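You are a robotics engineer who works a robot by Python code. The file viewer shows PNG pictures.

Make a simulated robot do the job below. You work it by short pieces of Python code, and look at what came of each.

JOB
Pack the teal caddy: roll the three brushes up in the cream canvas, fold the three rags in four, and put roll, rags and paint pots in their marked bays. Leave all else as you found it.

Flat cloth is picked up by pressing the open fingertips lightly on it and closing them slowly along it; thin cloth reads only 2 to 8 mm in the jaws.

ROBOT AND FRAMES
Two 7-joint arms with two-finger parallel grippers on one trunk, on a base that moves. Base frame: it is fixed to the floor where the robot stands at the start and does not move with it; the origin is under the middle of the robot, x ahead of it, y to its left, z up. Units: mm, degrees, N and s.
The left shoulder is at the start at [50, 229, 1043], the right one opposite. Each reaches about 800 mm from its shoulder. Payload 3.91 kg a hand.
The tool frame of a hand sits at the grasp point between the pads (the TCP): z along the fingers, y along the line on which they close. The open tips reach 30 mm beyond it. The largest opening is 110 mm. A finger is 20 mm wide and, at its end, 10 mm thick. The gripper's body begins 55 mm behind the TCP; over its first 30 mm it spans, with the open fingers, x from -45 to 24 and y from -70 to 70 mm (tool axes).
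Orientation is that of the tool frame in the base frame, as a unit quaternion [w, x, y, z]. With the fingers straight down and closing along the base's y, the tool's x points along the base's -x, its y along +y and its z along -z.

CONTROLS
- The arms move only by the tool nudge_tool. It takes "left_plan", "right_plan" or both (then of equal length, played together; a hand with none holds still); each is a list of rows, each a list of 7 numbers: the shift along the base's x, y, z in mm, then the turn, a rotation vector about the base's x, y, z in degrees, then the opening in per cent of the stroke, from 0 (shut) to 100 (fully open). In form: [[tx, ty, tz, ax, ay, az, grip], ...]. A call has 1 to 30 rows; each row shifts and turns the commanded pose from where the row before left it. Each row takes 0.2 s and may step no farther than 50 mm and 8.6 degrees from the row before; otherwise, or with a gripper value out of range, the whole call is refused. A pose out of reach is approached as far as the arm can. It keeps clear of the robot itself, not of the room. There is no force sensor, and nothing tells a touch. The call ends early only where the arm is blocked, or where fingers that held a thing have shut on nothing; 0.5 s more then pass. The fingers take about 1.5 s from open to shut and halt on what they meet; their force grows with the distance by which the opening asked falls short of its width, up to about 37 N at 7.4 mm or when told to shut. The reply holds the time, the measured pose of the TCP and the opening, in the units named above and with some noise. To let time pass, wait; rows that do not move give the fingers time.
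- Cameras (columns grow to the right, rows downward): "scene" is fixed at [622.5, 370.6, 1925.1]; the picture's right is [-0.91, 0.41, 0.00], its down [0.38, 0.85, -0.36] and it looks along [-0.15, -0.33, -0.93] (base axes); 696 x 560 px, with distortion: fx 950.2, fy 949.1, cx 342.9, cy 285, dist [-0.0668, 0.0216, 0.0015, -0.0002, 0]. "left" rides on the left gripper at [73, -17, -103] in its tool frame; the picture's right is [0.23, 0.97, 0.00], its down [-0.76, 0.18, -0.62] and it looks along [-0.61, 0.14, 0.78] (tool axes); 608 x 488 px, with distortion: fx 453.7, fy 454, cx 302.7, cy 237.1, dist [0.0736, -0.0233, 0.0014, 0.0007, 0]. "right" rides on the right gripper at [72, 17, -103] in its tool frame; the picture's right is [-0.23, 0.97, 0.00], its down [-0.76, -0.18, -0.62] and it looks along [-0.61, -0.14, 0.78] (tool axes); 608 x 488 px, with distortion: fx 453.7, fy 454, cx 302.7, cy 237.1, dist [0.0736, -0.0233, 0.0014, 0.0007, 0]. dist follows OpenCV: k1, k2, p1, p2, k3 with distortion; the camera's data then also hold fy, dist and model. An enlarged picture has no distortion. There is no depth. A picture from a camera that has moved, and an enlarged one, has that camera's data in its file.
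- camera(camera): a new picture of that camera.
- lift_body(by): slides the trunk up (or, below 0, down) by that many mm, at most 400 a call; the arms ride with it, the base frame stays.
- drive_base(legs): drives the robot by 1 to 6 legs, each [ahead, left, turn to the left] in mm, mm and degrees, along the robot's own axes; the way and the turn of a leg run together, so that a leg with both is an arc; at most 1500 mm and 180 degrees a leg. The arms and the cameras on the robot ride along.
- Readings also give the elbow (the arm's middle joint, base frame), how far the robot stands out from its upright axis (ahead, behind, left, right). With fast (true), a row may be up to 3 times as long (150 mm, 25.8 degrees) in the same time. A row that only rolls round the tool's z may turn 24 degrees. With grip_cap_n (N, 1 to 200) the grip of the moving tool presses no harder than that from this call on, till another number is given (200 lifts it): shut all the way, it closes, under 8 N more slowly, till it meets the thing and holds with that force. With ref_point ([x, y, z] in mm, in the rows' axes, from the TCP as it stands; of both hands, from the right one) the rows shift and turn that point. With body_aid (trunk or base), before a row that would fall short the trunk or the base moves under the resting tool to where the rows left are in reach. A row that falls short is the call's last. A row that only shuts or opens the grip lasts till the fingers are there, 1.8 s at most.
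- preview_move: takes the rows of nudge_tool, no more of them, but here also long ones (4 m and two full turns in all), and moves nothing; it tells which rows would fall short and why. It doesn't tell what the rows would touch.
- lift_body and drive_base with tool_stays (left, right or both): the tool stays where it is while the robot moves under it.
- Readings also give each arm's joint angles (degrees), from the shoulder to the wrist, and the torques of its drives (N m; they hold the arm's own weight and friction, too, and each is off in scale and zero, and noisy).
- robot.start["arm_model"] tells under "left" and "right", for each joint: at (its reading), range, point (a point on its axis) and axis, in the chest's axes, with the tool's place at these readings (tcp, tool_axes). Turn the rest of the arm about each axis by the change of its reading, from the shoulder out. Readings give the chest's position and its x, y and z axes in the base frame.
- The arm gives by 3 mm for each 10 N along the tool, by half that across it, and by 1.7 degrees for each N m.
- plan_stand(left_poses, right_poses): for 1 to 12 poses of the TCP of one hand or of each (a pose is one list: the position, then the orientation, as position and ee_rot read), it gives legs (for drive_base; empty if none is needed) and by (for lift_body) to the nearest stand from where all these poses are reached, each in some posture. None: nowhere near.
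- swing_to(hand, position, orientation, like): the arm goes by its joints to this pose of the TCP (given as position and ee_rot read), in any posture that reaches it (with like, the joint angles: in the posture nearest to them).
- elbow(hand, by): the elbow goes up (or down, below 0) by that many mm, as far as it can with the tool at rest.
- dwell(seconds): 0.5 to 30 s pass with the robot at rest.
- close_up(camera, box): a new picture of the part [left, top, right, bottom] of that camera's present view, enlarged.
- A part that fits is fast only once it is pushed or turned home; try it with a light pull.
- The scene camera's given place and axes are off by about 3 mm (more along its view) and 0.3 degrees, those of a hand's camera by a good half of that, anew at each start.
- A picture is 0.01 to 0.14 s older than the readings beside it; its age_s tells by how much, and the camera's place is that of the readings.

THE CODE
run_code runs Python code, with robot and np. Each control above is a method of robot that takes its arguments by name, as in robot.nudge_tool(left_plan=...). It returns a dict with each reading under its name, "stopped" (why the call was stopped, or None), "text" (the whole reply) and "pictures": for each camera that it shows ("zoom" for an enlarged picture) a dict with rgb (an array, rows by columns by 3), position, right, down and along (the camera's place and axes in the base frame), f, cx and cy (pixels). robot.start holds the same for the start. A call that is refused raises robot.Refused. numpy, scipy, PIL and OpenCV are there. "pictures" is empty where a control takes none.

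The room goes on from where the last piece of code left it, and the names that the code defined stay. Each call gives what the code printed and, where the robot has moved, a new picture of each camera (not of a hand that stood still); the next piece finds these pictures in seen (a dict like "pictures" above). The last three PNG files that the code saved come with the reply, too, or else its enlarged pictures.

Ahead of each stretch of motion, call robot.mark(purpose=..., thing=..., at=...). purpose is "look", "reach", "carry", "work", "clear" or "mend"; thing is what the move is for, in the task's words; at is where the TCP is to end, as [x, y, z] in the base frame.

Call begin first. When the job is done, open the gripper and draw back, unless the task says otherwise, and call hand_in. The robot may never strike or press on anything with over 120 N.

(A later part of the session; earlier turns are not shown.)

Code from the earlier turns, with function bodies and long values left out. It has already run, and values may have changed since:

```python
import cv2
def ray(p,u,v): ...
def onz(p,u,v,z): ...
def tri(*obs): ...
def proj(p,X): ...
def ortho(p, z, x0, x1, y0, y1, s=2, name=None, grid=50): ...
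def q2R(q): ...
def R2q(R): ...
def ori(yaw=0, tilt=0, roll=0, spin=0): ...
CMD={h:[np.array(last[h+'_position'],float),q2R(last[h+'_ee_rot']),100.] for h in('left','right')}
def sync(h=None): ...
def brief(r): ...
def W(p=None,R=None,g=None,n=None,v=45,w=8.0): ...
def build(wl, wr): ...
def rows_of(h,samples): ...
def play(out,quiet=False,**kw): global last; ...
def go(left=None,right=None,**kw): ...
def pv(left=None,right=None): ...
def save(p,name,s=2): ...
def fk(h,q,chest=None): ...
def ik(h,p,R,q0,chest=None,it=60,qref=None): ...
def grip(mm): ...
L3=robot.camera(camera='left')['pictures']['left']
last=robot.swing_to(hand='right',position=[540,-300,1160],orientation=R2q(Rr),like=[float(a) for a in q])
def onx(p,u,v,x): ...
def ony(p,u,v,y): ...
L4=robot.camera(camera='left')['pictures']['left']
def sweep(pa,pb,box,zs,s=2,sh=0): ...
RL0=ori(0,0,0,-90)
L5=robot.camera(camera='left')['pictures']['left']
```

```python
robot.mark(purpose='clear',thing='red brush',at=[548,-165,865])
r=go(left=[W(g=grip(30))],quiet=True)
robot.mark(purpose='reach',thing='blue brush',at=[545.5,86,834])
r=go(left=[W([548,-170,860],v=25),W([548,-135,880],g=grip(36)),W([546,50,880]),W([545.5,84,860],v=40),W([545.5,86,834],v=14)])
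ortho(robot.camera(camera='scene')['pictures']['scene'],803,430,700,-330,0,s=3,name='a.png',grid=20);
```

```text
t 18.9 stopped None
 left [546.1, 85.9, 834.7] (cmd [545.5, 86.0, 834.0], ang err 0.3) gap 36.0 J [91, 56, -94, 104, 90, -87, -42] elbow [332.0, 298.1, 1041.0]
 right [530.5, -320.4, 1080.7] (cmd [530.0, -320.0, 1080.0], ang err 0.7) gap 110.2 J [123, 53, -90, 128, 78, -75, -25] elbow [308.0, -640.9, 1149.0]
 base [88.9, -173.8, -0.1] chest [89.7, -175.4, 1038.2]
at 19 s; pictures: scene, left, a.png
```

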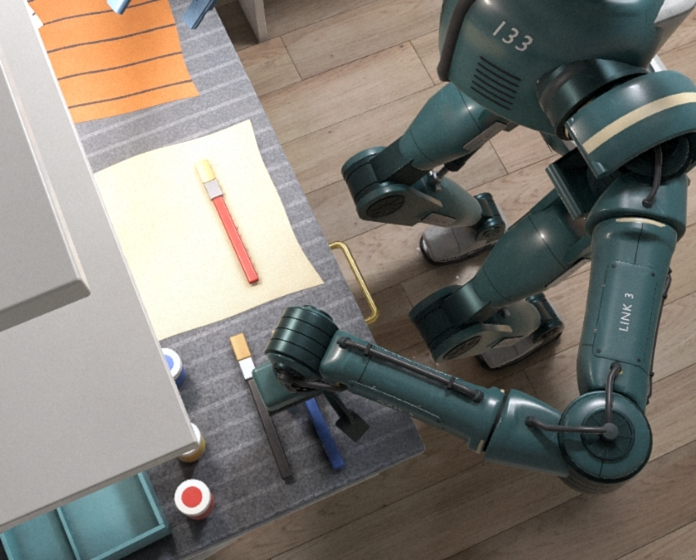

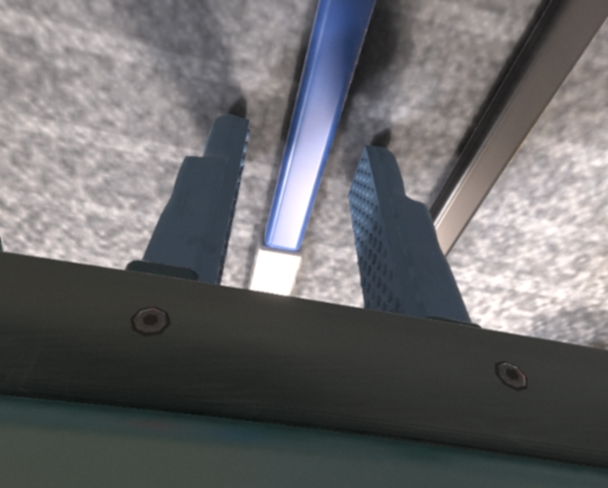

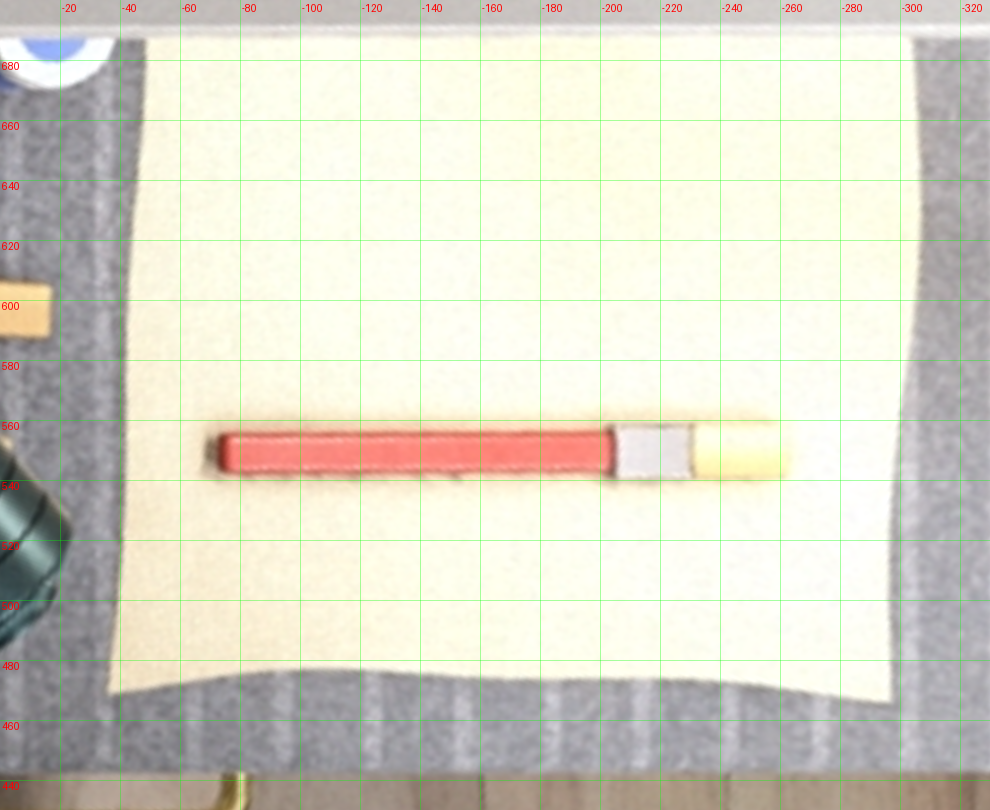

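```python
r=go(left=[W(g=0)],quiet=True);print(last['left_finger_gap'])
robot.mark(purpose='carry',thing='blue brush',at=[566,-174,845])
r=go(left=[W([546,82,860],v=26),W([550,45,880]),W([563,-140,880]),W([566,-171,865],v=35),W([566,-174,845],v=12)])
save(robot.camera(camera='left')['pictures']['left'],'a.png');print(last['left_joint torques'])
```

```text
13.3
t 23.3 stopped None
 left [566.8, -174.6, 844.8] (cmd [566.0, -174.0, 845.0], ang err 0.2) gap 13.3 J [92, 13, -94, 83, 93, -87, -20] elbow [447.1, 101.1, 1049.0]
 right [530.5, -320.3, 1080.8] (cmd [530.0, -320.0, 1080.0], ang err 0.7) gap 110.2 J [123, 53, -90, 128, 78, -76, -25] elbow [308.0, -640.1, 1148.0]
 base [88.9, -173.8, -0.1] chest [89.7, -175.0, 1037.0]
[16.02, 0.08, 4.9, -1.44, 0.01, 0.12, -0.04]
at 23 s; pictures: scene, left, a.png
```

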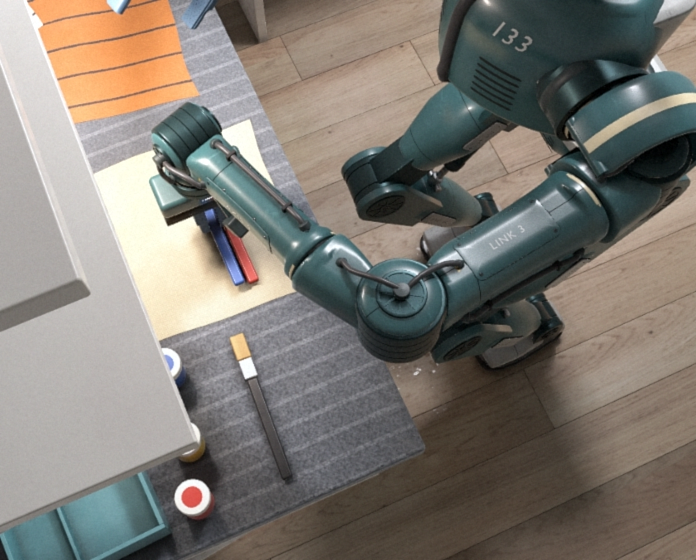

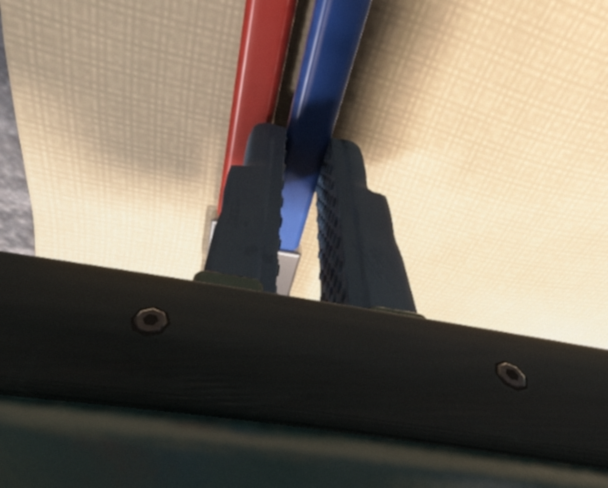

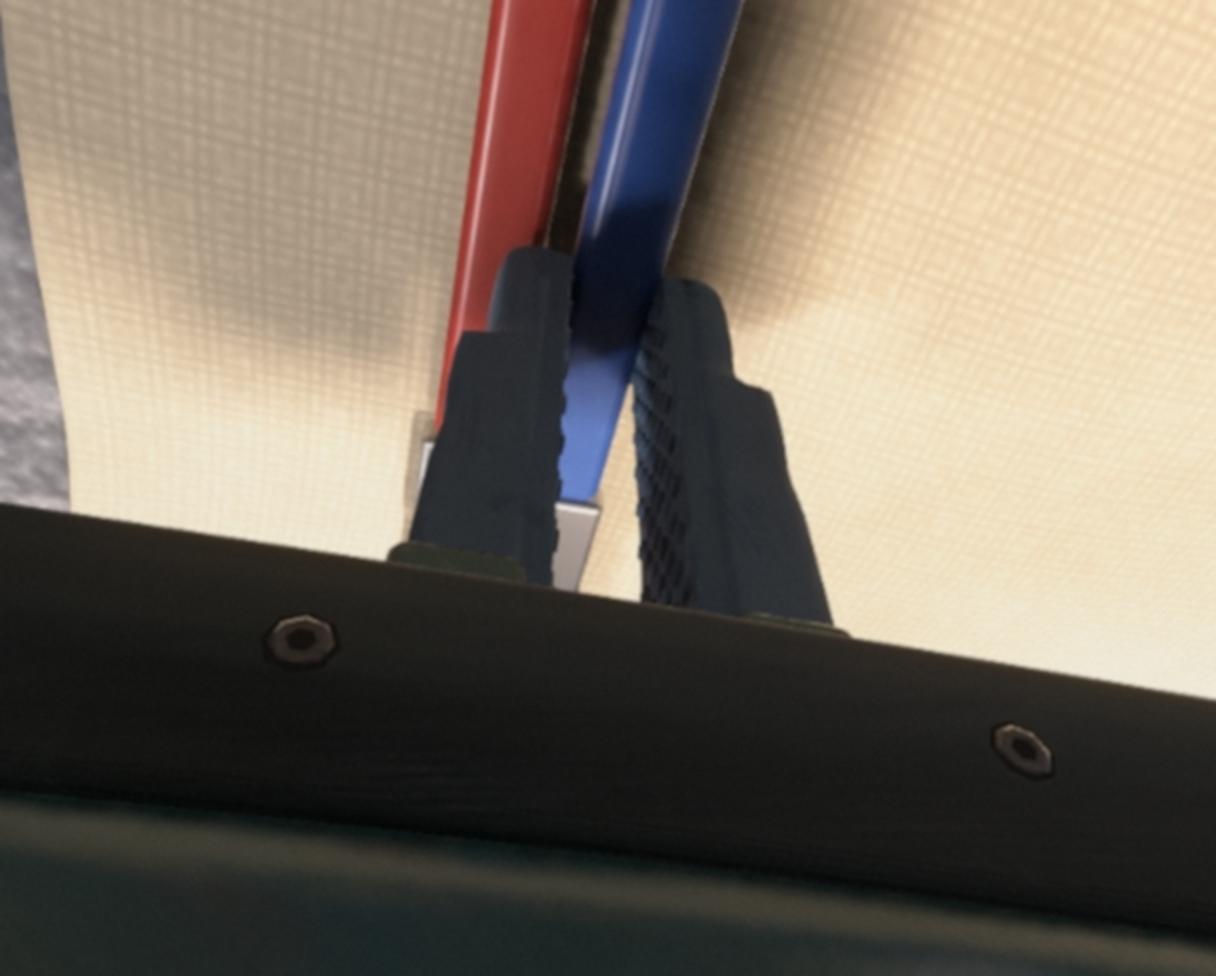

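```python
r=go(left=[W([566,-174,843]),W(g=grip(26))],quiet=True)
robot.mark(purpose='reach',thing='black brush',at=[601.5,73,834])
r=go(left=[W([566,-170,866],v=25),W([572,-135,880],g=grip(36)),W([598,40,880],ori(-2.9,0,0,-90)),W([601.5,72,860],v=40),W([601.5,73,834],v=14)])
z=robot.close_up(camera='scene',box=[150,130,330,310])['pictures']['zoom'];ortho(z,810,460,640,-310,-30,s=4,name='a.png',grid=20);
```

```text
t 26.3 stopped None
 left [602.0, 73.2, 833.9] (cmd [601.5, 73.0, 834.0], ang err 0.2) gap 36.0 J [91, 46, -95, 89, 91, -86, -50] elbow [369.8, 262.9, 1045.1]
 right [530.5, -320.3, 1080.8] (cmd [530.0, -320.0, 1080.0], ang err 0.6) gap 110.2 J [123, 53, -90, 128, 77, -75, -24] elbow [308.0, -640.9, 1152.1]
 base [88.9, -173.8, -0.1] chest [90.0, -175.4, 1042.5]
at 26 s; pictures: scene, left, a.png
```

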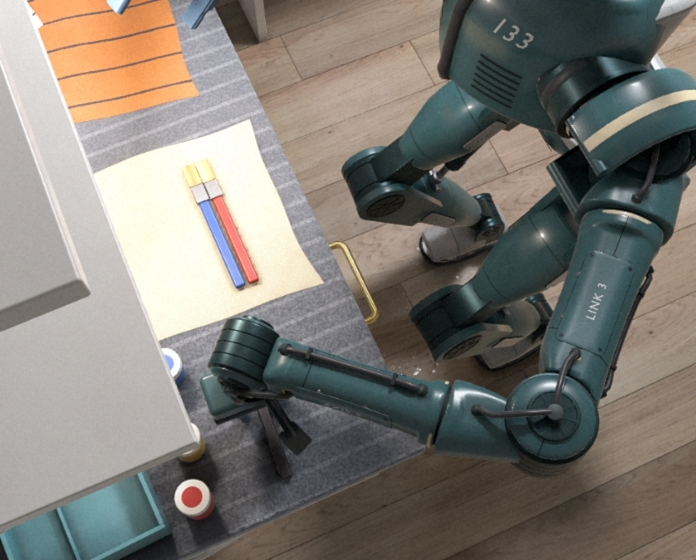

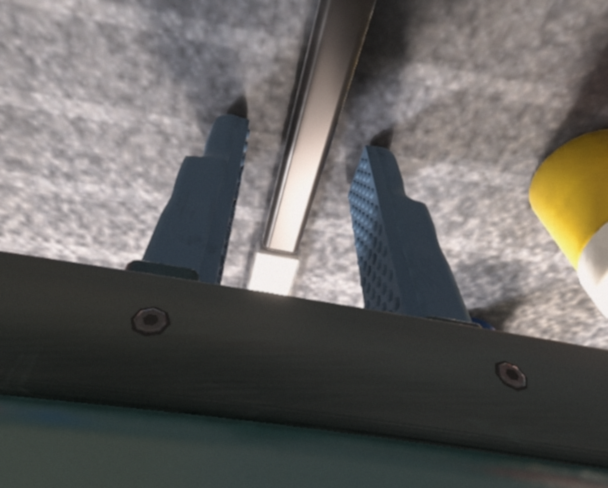

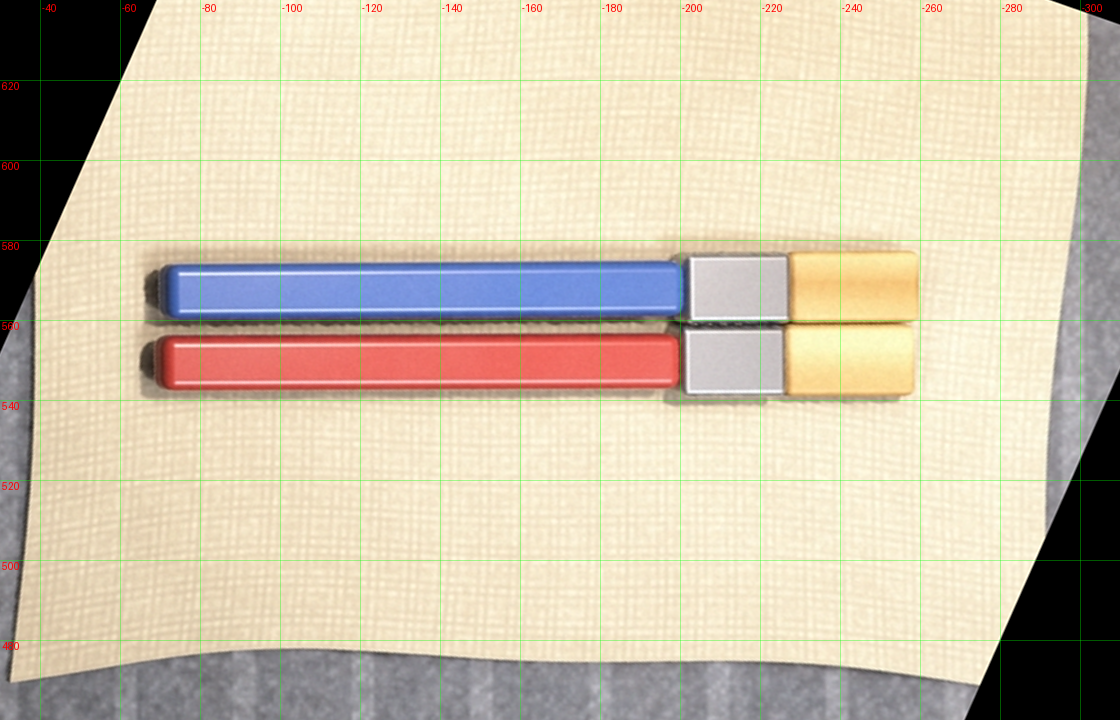

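```python
r=go(left=[W(g=0)],quiet=True);print(last['left_finger_gap'])
robot.mark(purpose='carry',thing='black brush',at=[557,-174,846])
r=go(left=[W([600,70,860],v=26),W([592,35,885]),W([562,-140,885],RL0),W([557,-171,868],v=35),W([557,-174,846],v=11)])
save(robot.camera(camera='left')['pictures']['left'],'a.png');print(last['left_joint torques'])
```

```text
13.3
t 30.7 stopped None
 left [557.9, -174.7, 846.8] (cmd [557.0, -174.0, 846.0], ang err 0.3) gap 13.3 J [92, 13, -94, 85, 93, -87, -18] elbow [445.9, 104.0, 1051.9]
 right [530.6, -320.3, 1080.6] (cmd [530.0, -320.0, 1080.0], ang err 0.6) gap 110.2 J [123, 53, -90, 128, 77, -75, -24] elbow [307.9, -641.0, 1151.0]
 base [88.9, -173.8, -0.1] chest [89.8, -175.4, 1041.4]
[16.25, 0.14, 4.68, -1.18, -0.01, 0.18, -0.08]
at 31 s; pictures: scene, left, a.png
```

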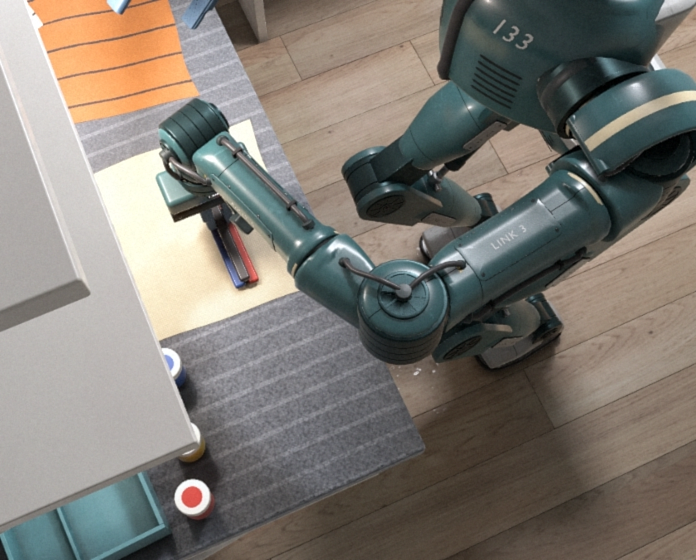

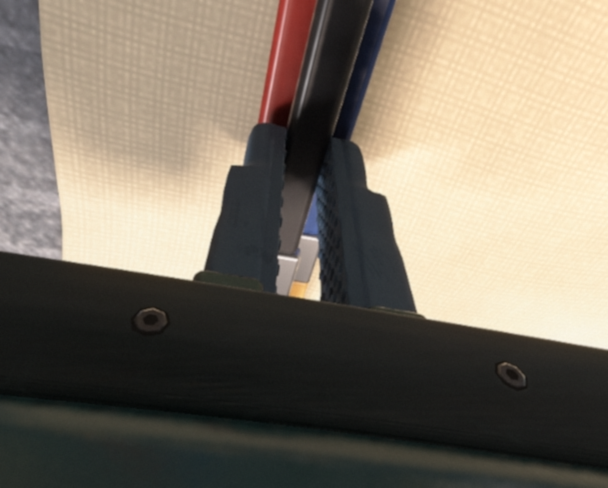

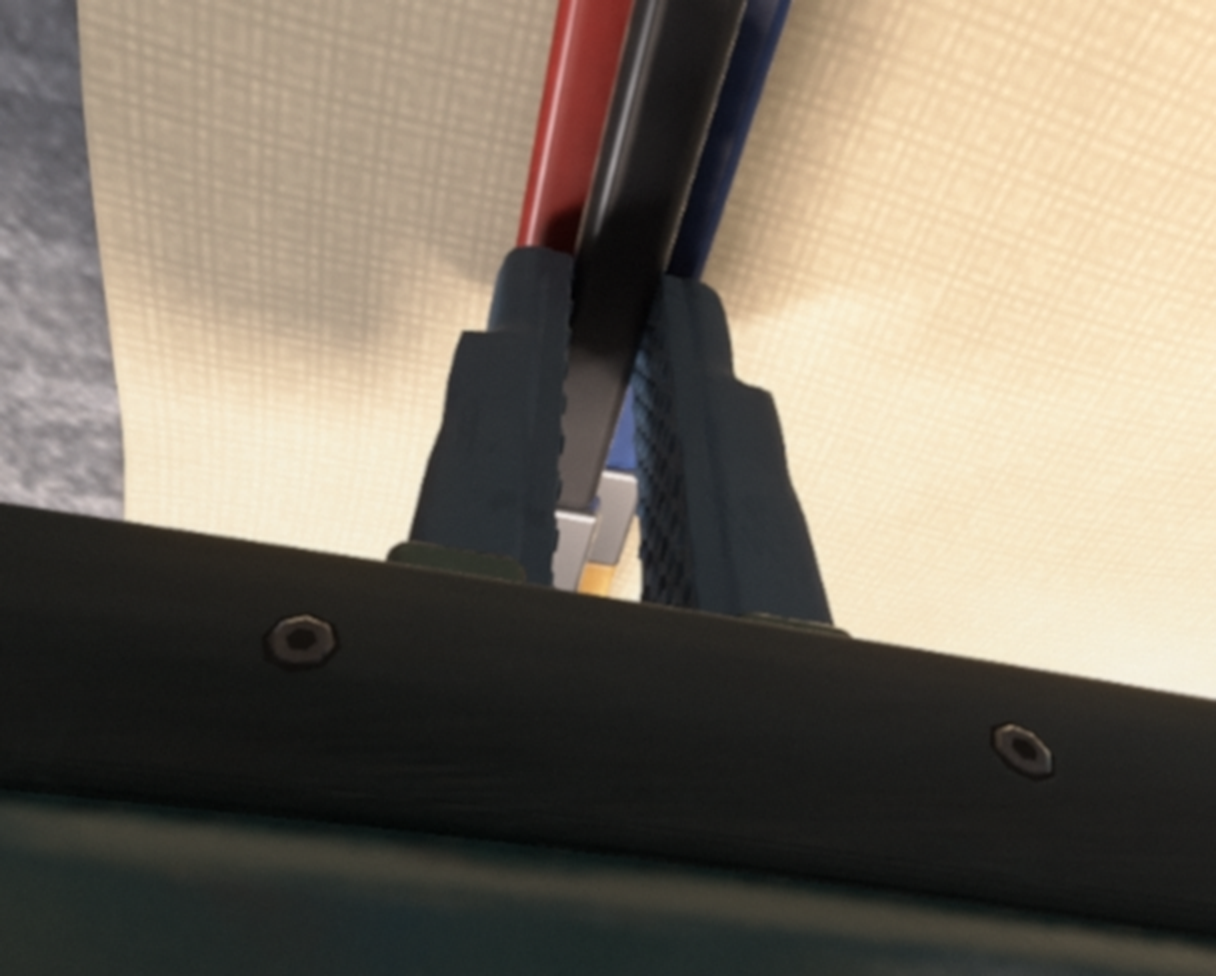

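```python
def tcp(tip,R,low=True,gap=0):
    # TCP for which the tips' centre is at tip (x,y) and the lowest tip corner at tip z
    tip=np.array(tip,float);p=tip-30*R.apply([0,0,1])
    if low: p[2]+=10*abs(R.apply([1,0,0])[2])+ (gap/2+8)*abs(R.apply([0,1,0])[2])
    return p
RT=ori(0,40)
pl=tcp([490,-68,815],RT);pr=tcp([488,-274,815],RT);print(pl,pr)
r=go(left=[W(g=grip(28))],quiet=True,grip_cap_n=200)
robot.mark(purpose='reach',thing='near edge of the cream canvas',at=pl.round().tolist())
wl=[W([556,-172,875],v=28),W([490,-85,885],ori(0,30,0,-12),grip(42)),W(pl,RT,v=25)]
wr=[W([525,-320,1060],ori(12,49,0,84)),W([480,-285,900],ori(0,42,0,12),grip(42)),W(pr,RT,v=25)]
pv(wl,wr)
r=go(wl,wr)
La=robot.camera(camera='left')['pictures']['left'];Ra=robot.camera(camera='right')['pictures']['right']
print(last['left_joint torques'],last['right_joint torques'])
ortho(La,802,440,600,-160,10,s=4,name='a.png',grid=20);ortho(Ra,802,440,600,-350,-180,s=4,name='b.png',grid=20);
```

```text
[470.71637171 -68.         844.40920939] [ 468.71637171 -274.          844.40920939]
16 rows; every row is in reach
t 34.9 stopped None
 left [471.2, -68.0, 844.5] (cmd [470.7, -68.0, 844.4], ang err 0.3) gap 41.1 J [88, 37, -102, 140, 40, -93, 105] elbow [397.9, 225.9, 1029.9]
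 right [468.6, -273.4, 845.6] (cmd [468.7, -274.0, 844.4], ang err 0.5) gap 41.5 J [87, 35, -100, 139, 40, -95, 105] elbow [404.1, -566.1, 1023.0]
 base [88.9, -173.8, -0.1] chest [89.8, -175.2, 1042.8]
[11.68, 0.2, 3.43, 0.03, -0.53, -0.06, -0.03] [8.62, -0.01, 5.15, 1.36, -0.62, -0.09, -0.02]
at 35 s; pictures: scene, right, left, a.png, b.png
```

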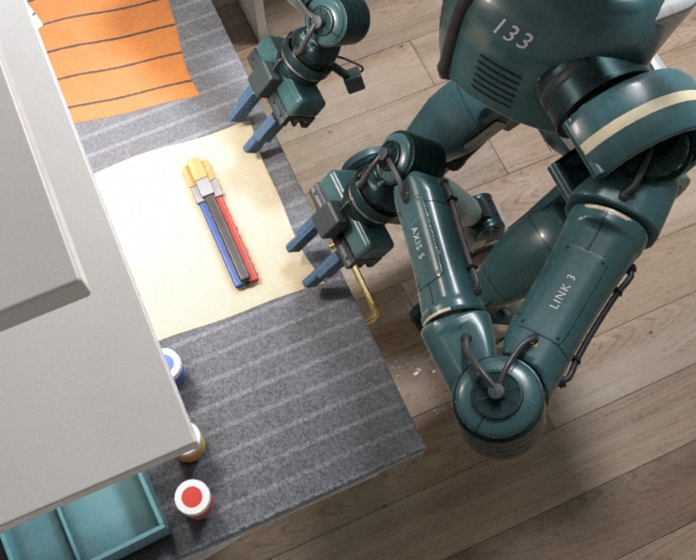

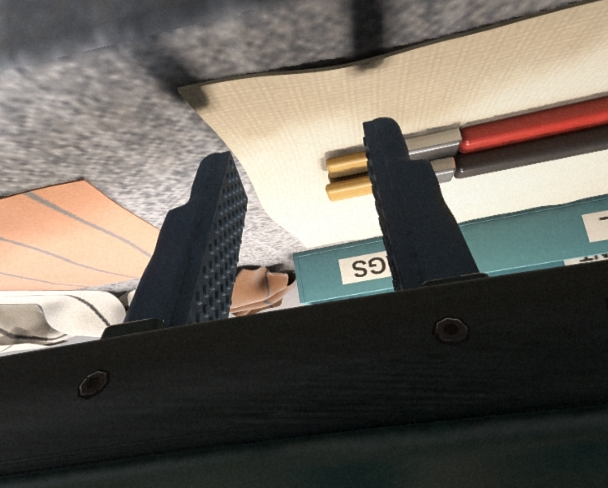

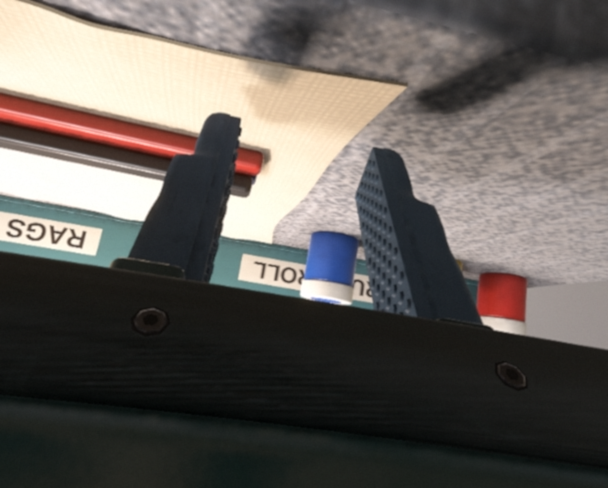

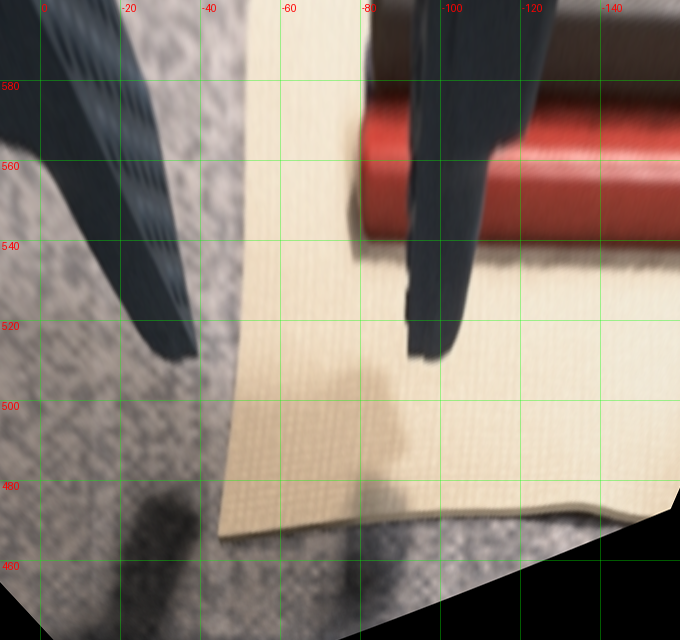

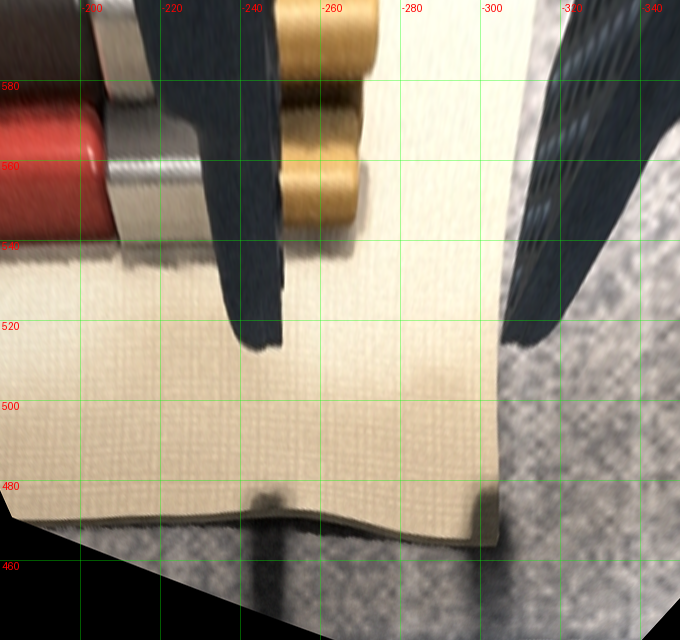

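```python
def wt(h): return np.array(last[h+'_joint torques'])
def fz(h,t0):
    # vertical force estimated from the wrist torque change
    P,S,pts,axs=fk(h,last[h+'_joint angles']);tip=P+30*S.apply([0,0,1])
    Jz=np.cross(axs,tip-pts)[:,2]/1000
    d=wt(h)-t0;w=np.array([.1,.1,.15,.15,1,1,0])
    return float(-(w*Jz)@(w*d)/((w*Jz)@(w*Jz)))
r=go([W(tcp([490,-77,806],RT),v=8)],[W(tcp([489,-273,806],RT),v=8)],quiet=True)
t0={h:wt(h) for h in CMD};done={h:False for h in CMD}
for k in range(5):
    r=go(*[[W(CMD[h][0]-[0,0,0 if done[h] else 2])] for h in('left','right')],quiet=True)
    for h in CMD:
        f=fz(h,t0[h]);print(k,h,'cmd',CMD[h][0][2].round(1),'z',last[h+'_position'][2],'F',round(f,1),(wt(h)-t0[h]).round(2))
        if f>2: done[h]=True
    if all(done.values()):break
```

```text
0 left cmd 833.4 z 833.6 F -0.0 [ 0.63 -0.7   0.24  0.05  0.03 -0.03 -0.06]
0 right cmd 833.4 z 834.6 F -0.3 [-0.26 -0.21  0.25  0.12 -0.05  0.02 -0.04]
1 left cmd 831.4 z 832.0 F -0.5 [ 0.64 -0.45  0.38 -0.17 -0.04 -0.04 -0.04]
1 right cmd 831.4 z 832.5 F 0.3 [-0.2  -0.22  0.49 -0.21  0.1  -0.09 -0.05]
2 left cmd 829.4 z 830.6 F 1.9 [-0.07 -0.38 -0.25  0.31  0.34 -0.05  0.01]
2 right cmd 829.4 z 830.6 F -0.4 [-0.35 -0.07  0.53 -0.19 -0.03 -0.07  0.01]
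3 left cmd 827.4 z 830.4 F 6.8 [-2.49 -0.67 -2.01 -0.16  0.91  0.31  0.1 ]
3 right cmd 827.4 z 829.4 F 2.7 [-1.09 -0.41 -0.74  0.15  0.38  0.07  0.03]
at 38 s; pictures: scene, right, left
```

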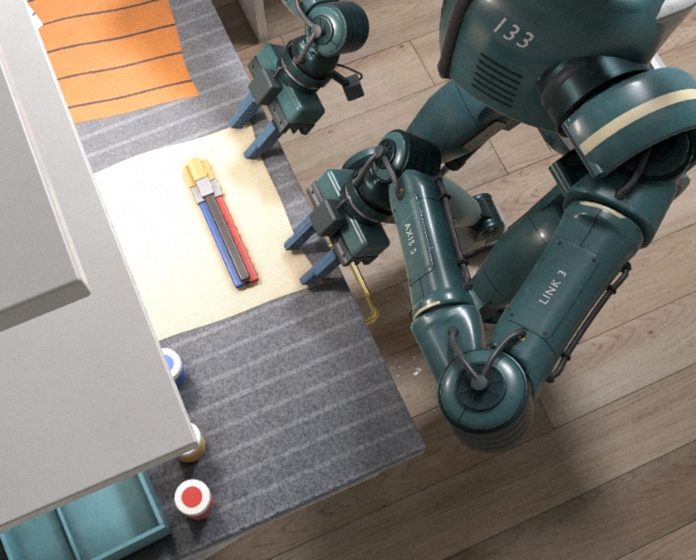

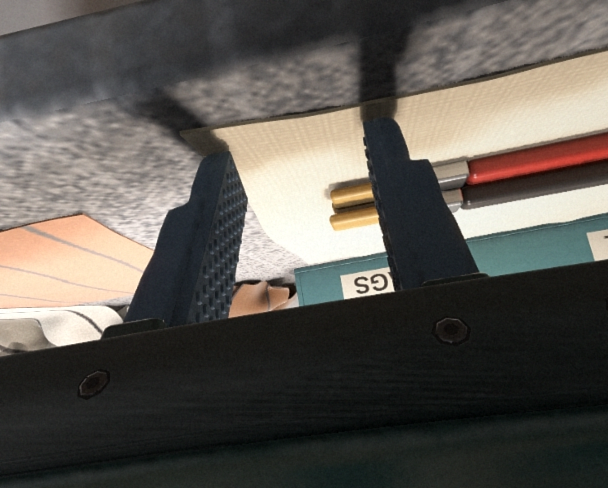

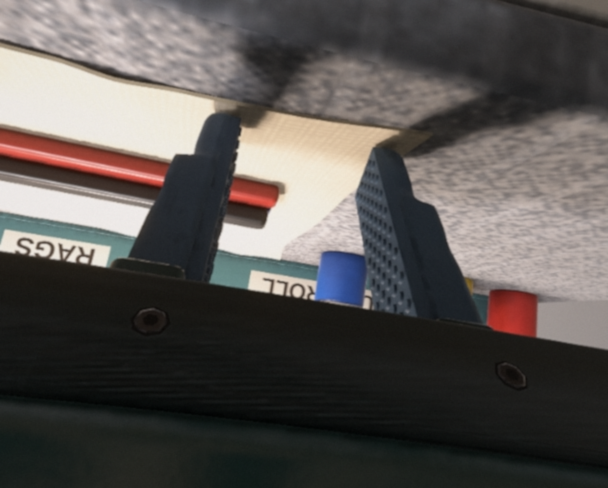

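```python
def pinch(moves,g0=42,**kw):
    # moves: hand -> total TCP shift while closing
    gs=[g for g in np.arange(g0-5,9,-5)]+[0,0,0]
    out={}
    for h,d in moves.items():
        p,R,_=CMD[h];d=np.array(d,float)
        out[h]=[(p+d*min(1,(g0-max(g,4))/(g0-4)),R,grip(g)) for g in gs]
    return play(out,**kw)
robot.mark(purpose='work',thing='pinch the near edge of the cream canvas',at=(CMD['left'][0]+[0,-17,1]).round().tolist())
r=pinch({'left':[0,-17,1],'right':[0,17,-0.3]})
save(robot.camera(camera='left')['pictures']['left'],'a.png');save(robot.camera(camera='right')['pictures']['right'],'b.png')
```

```text
t 39.9 stopped None
 left [471.4, -93.9, 830.7] (cmd [470.7, -94.0, 828.4], ang err 0.3) gap 2.7 J [86, 31, -103, 136, 38, -95, 108] elbow [415.1, 196.1, 1020.0]
 right [469.7, -256.2, 829.4] (cmd [469.7, -256.0, 827.1], ang err 0.4) gap 2.7 J [84, 31, -101, 136, 38, -96, 106] elbow [414.0, -547.0, 1012.0]
 base [88.9, -173.8, -0.1] chest [89.5, -175.3, 1043.7]
at 40 s; pictures: scene, right, left, a.png, b.png
```

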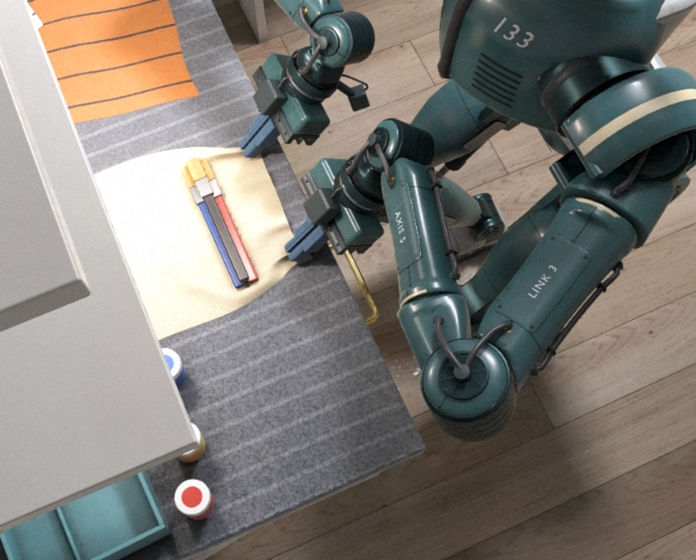

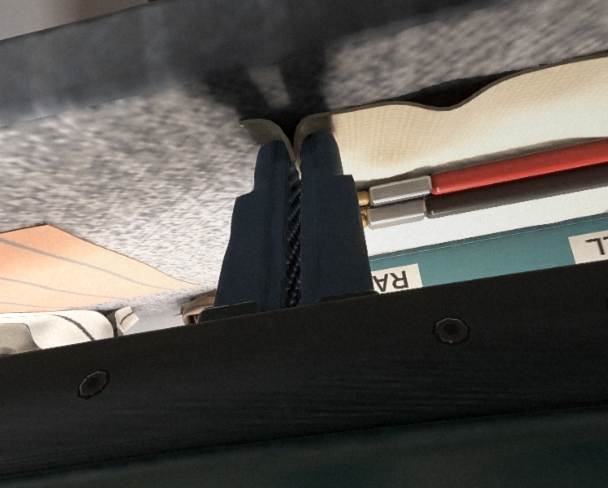

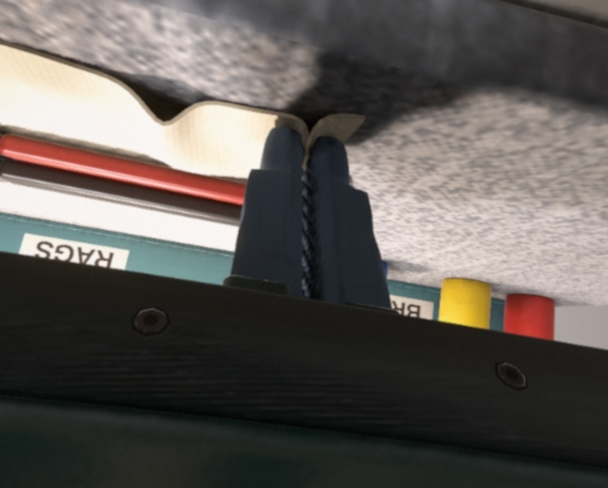

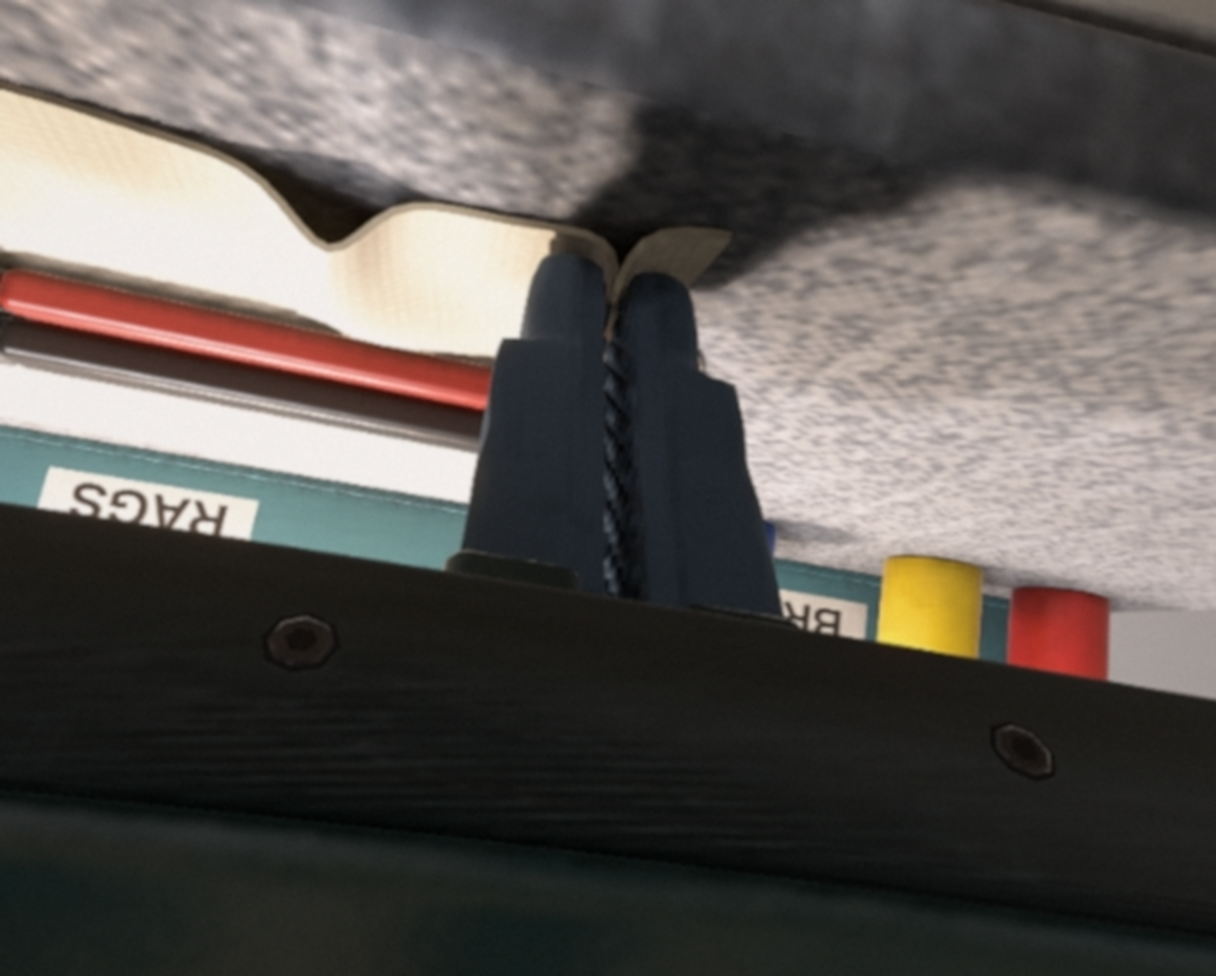

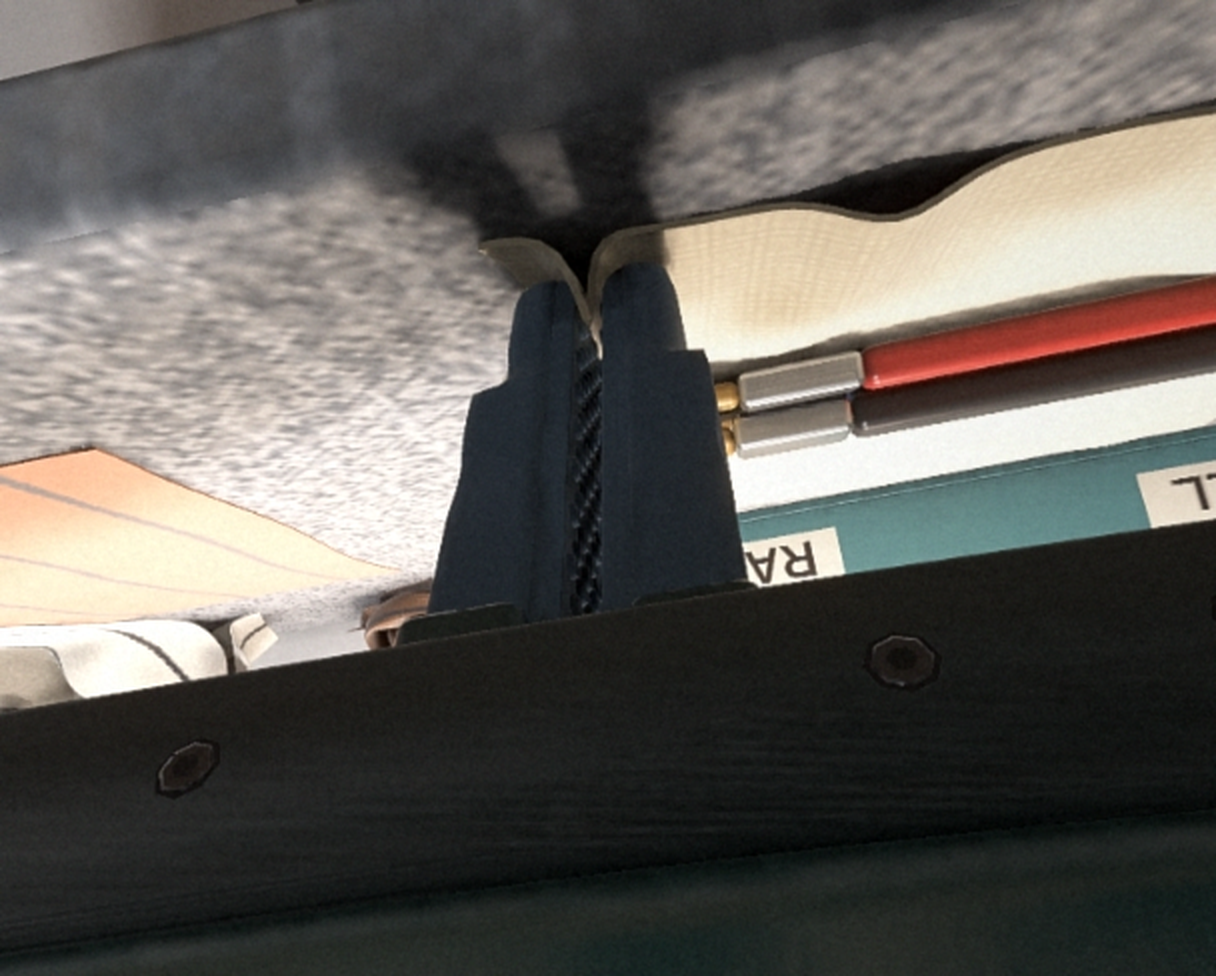

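```python
path=[(495,822,35,2),(516,846,22,4),(545,852,5,5),(573,842,-10,5),(593,825,-20,5),(598,808,-25,5)]
wl=[];wr=[]
for x,z,t,s in path:
    R=ori(0,t)
    wl.append(W(tcp([x,-94+s,z],R),R,v=16,w=7));wr.append(W(tcp([x,-256-s,z-1],R),R,v=16,w=7))
pv(wl,wr)
robot.mark(purpose='work',thing='fold the canvas edge over the brushes',at=wl[-1]['p'].round().tolist())
r=go(wl,wr)
save(robot.camera(camera='left')['pictures']['left'],'a.png');save(robot.camera(camera='right')['pictures']['right'],'b.png')
save(robot.close_up(camera='scene',box=[120,120,340,330])['pictures']['zoom'],'c.png',1.5)
```

```text
15 rows; every row is in reach
t 43.5 stopped None
 left [610.9, -88.4, 841.0] (cmd [610.7, -89.0, 839.4], ang err 0.1) gap 3.7 J [86, 10, -88, 50, 103, -107, 42] elbow [447.8, 88.0, 1022.9]
 right [610.4, -260.3, 840.5] (cmd [610.7, -261.0, 838.4], ang err 0.7) gap 2.7 J [86, 10, -87, 50, 101, -108, 42] elbow [447.1, -437.9, 1020.0]
 base [88.9, -173.8, -0.1] chest [89.5, -175.1, 1043.2]
at 44 s; pictures: scene, right, left, a.png, b.png, c.png
```

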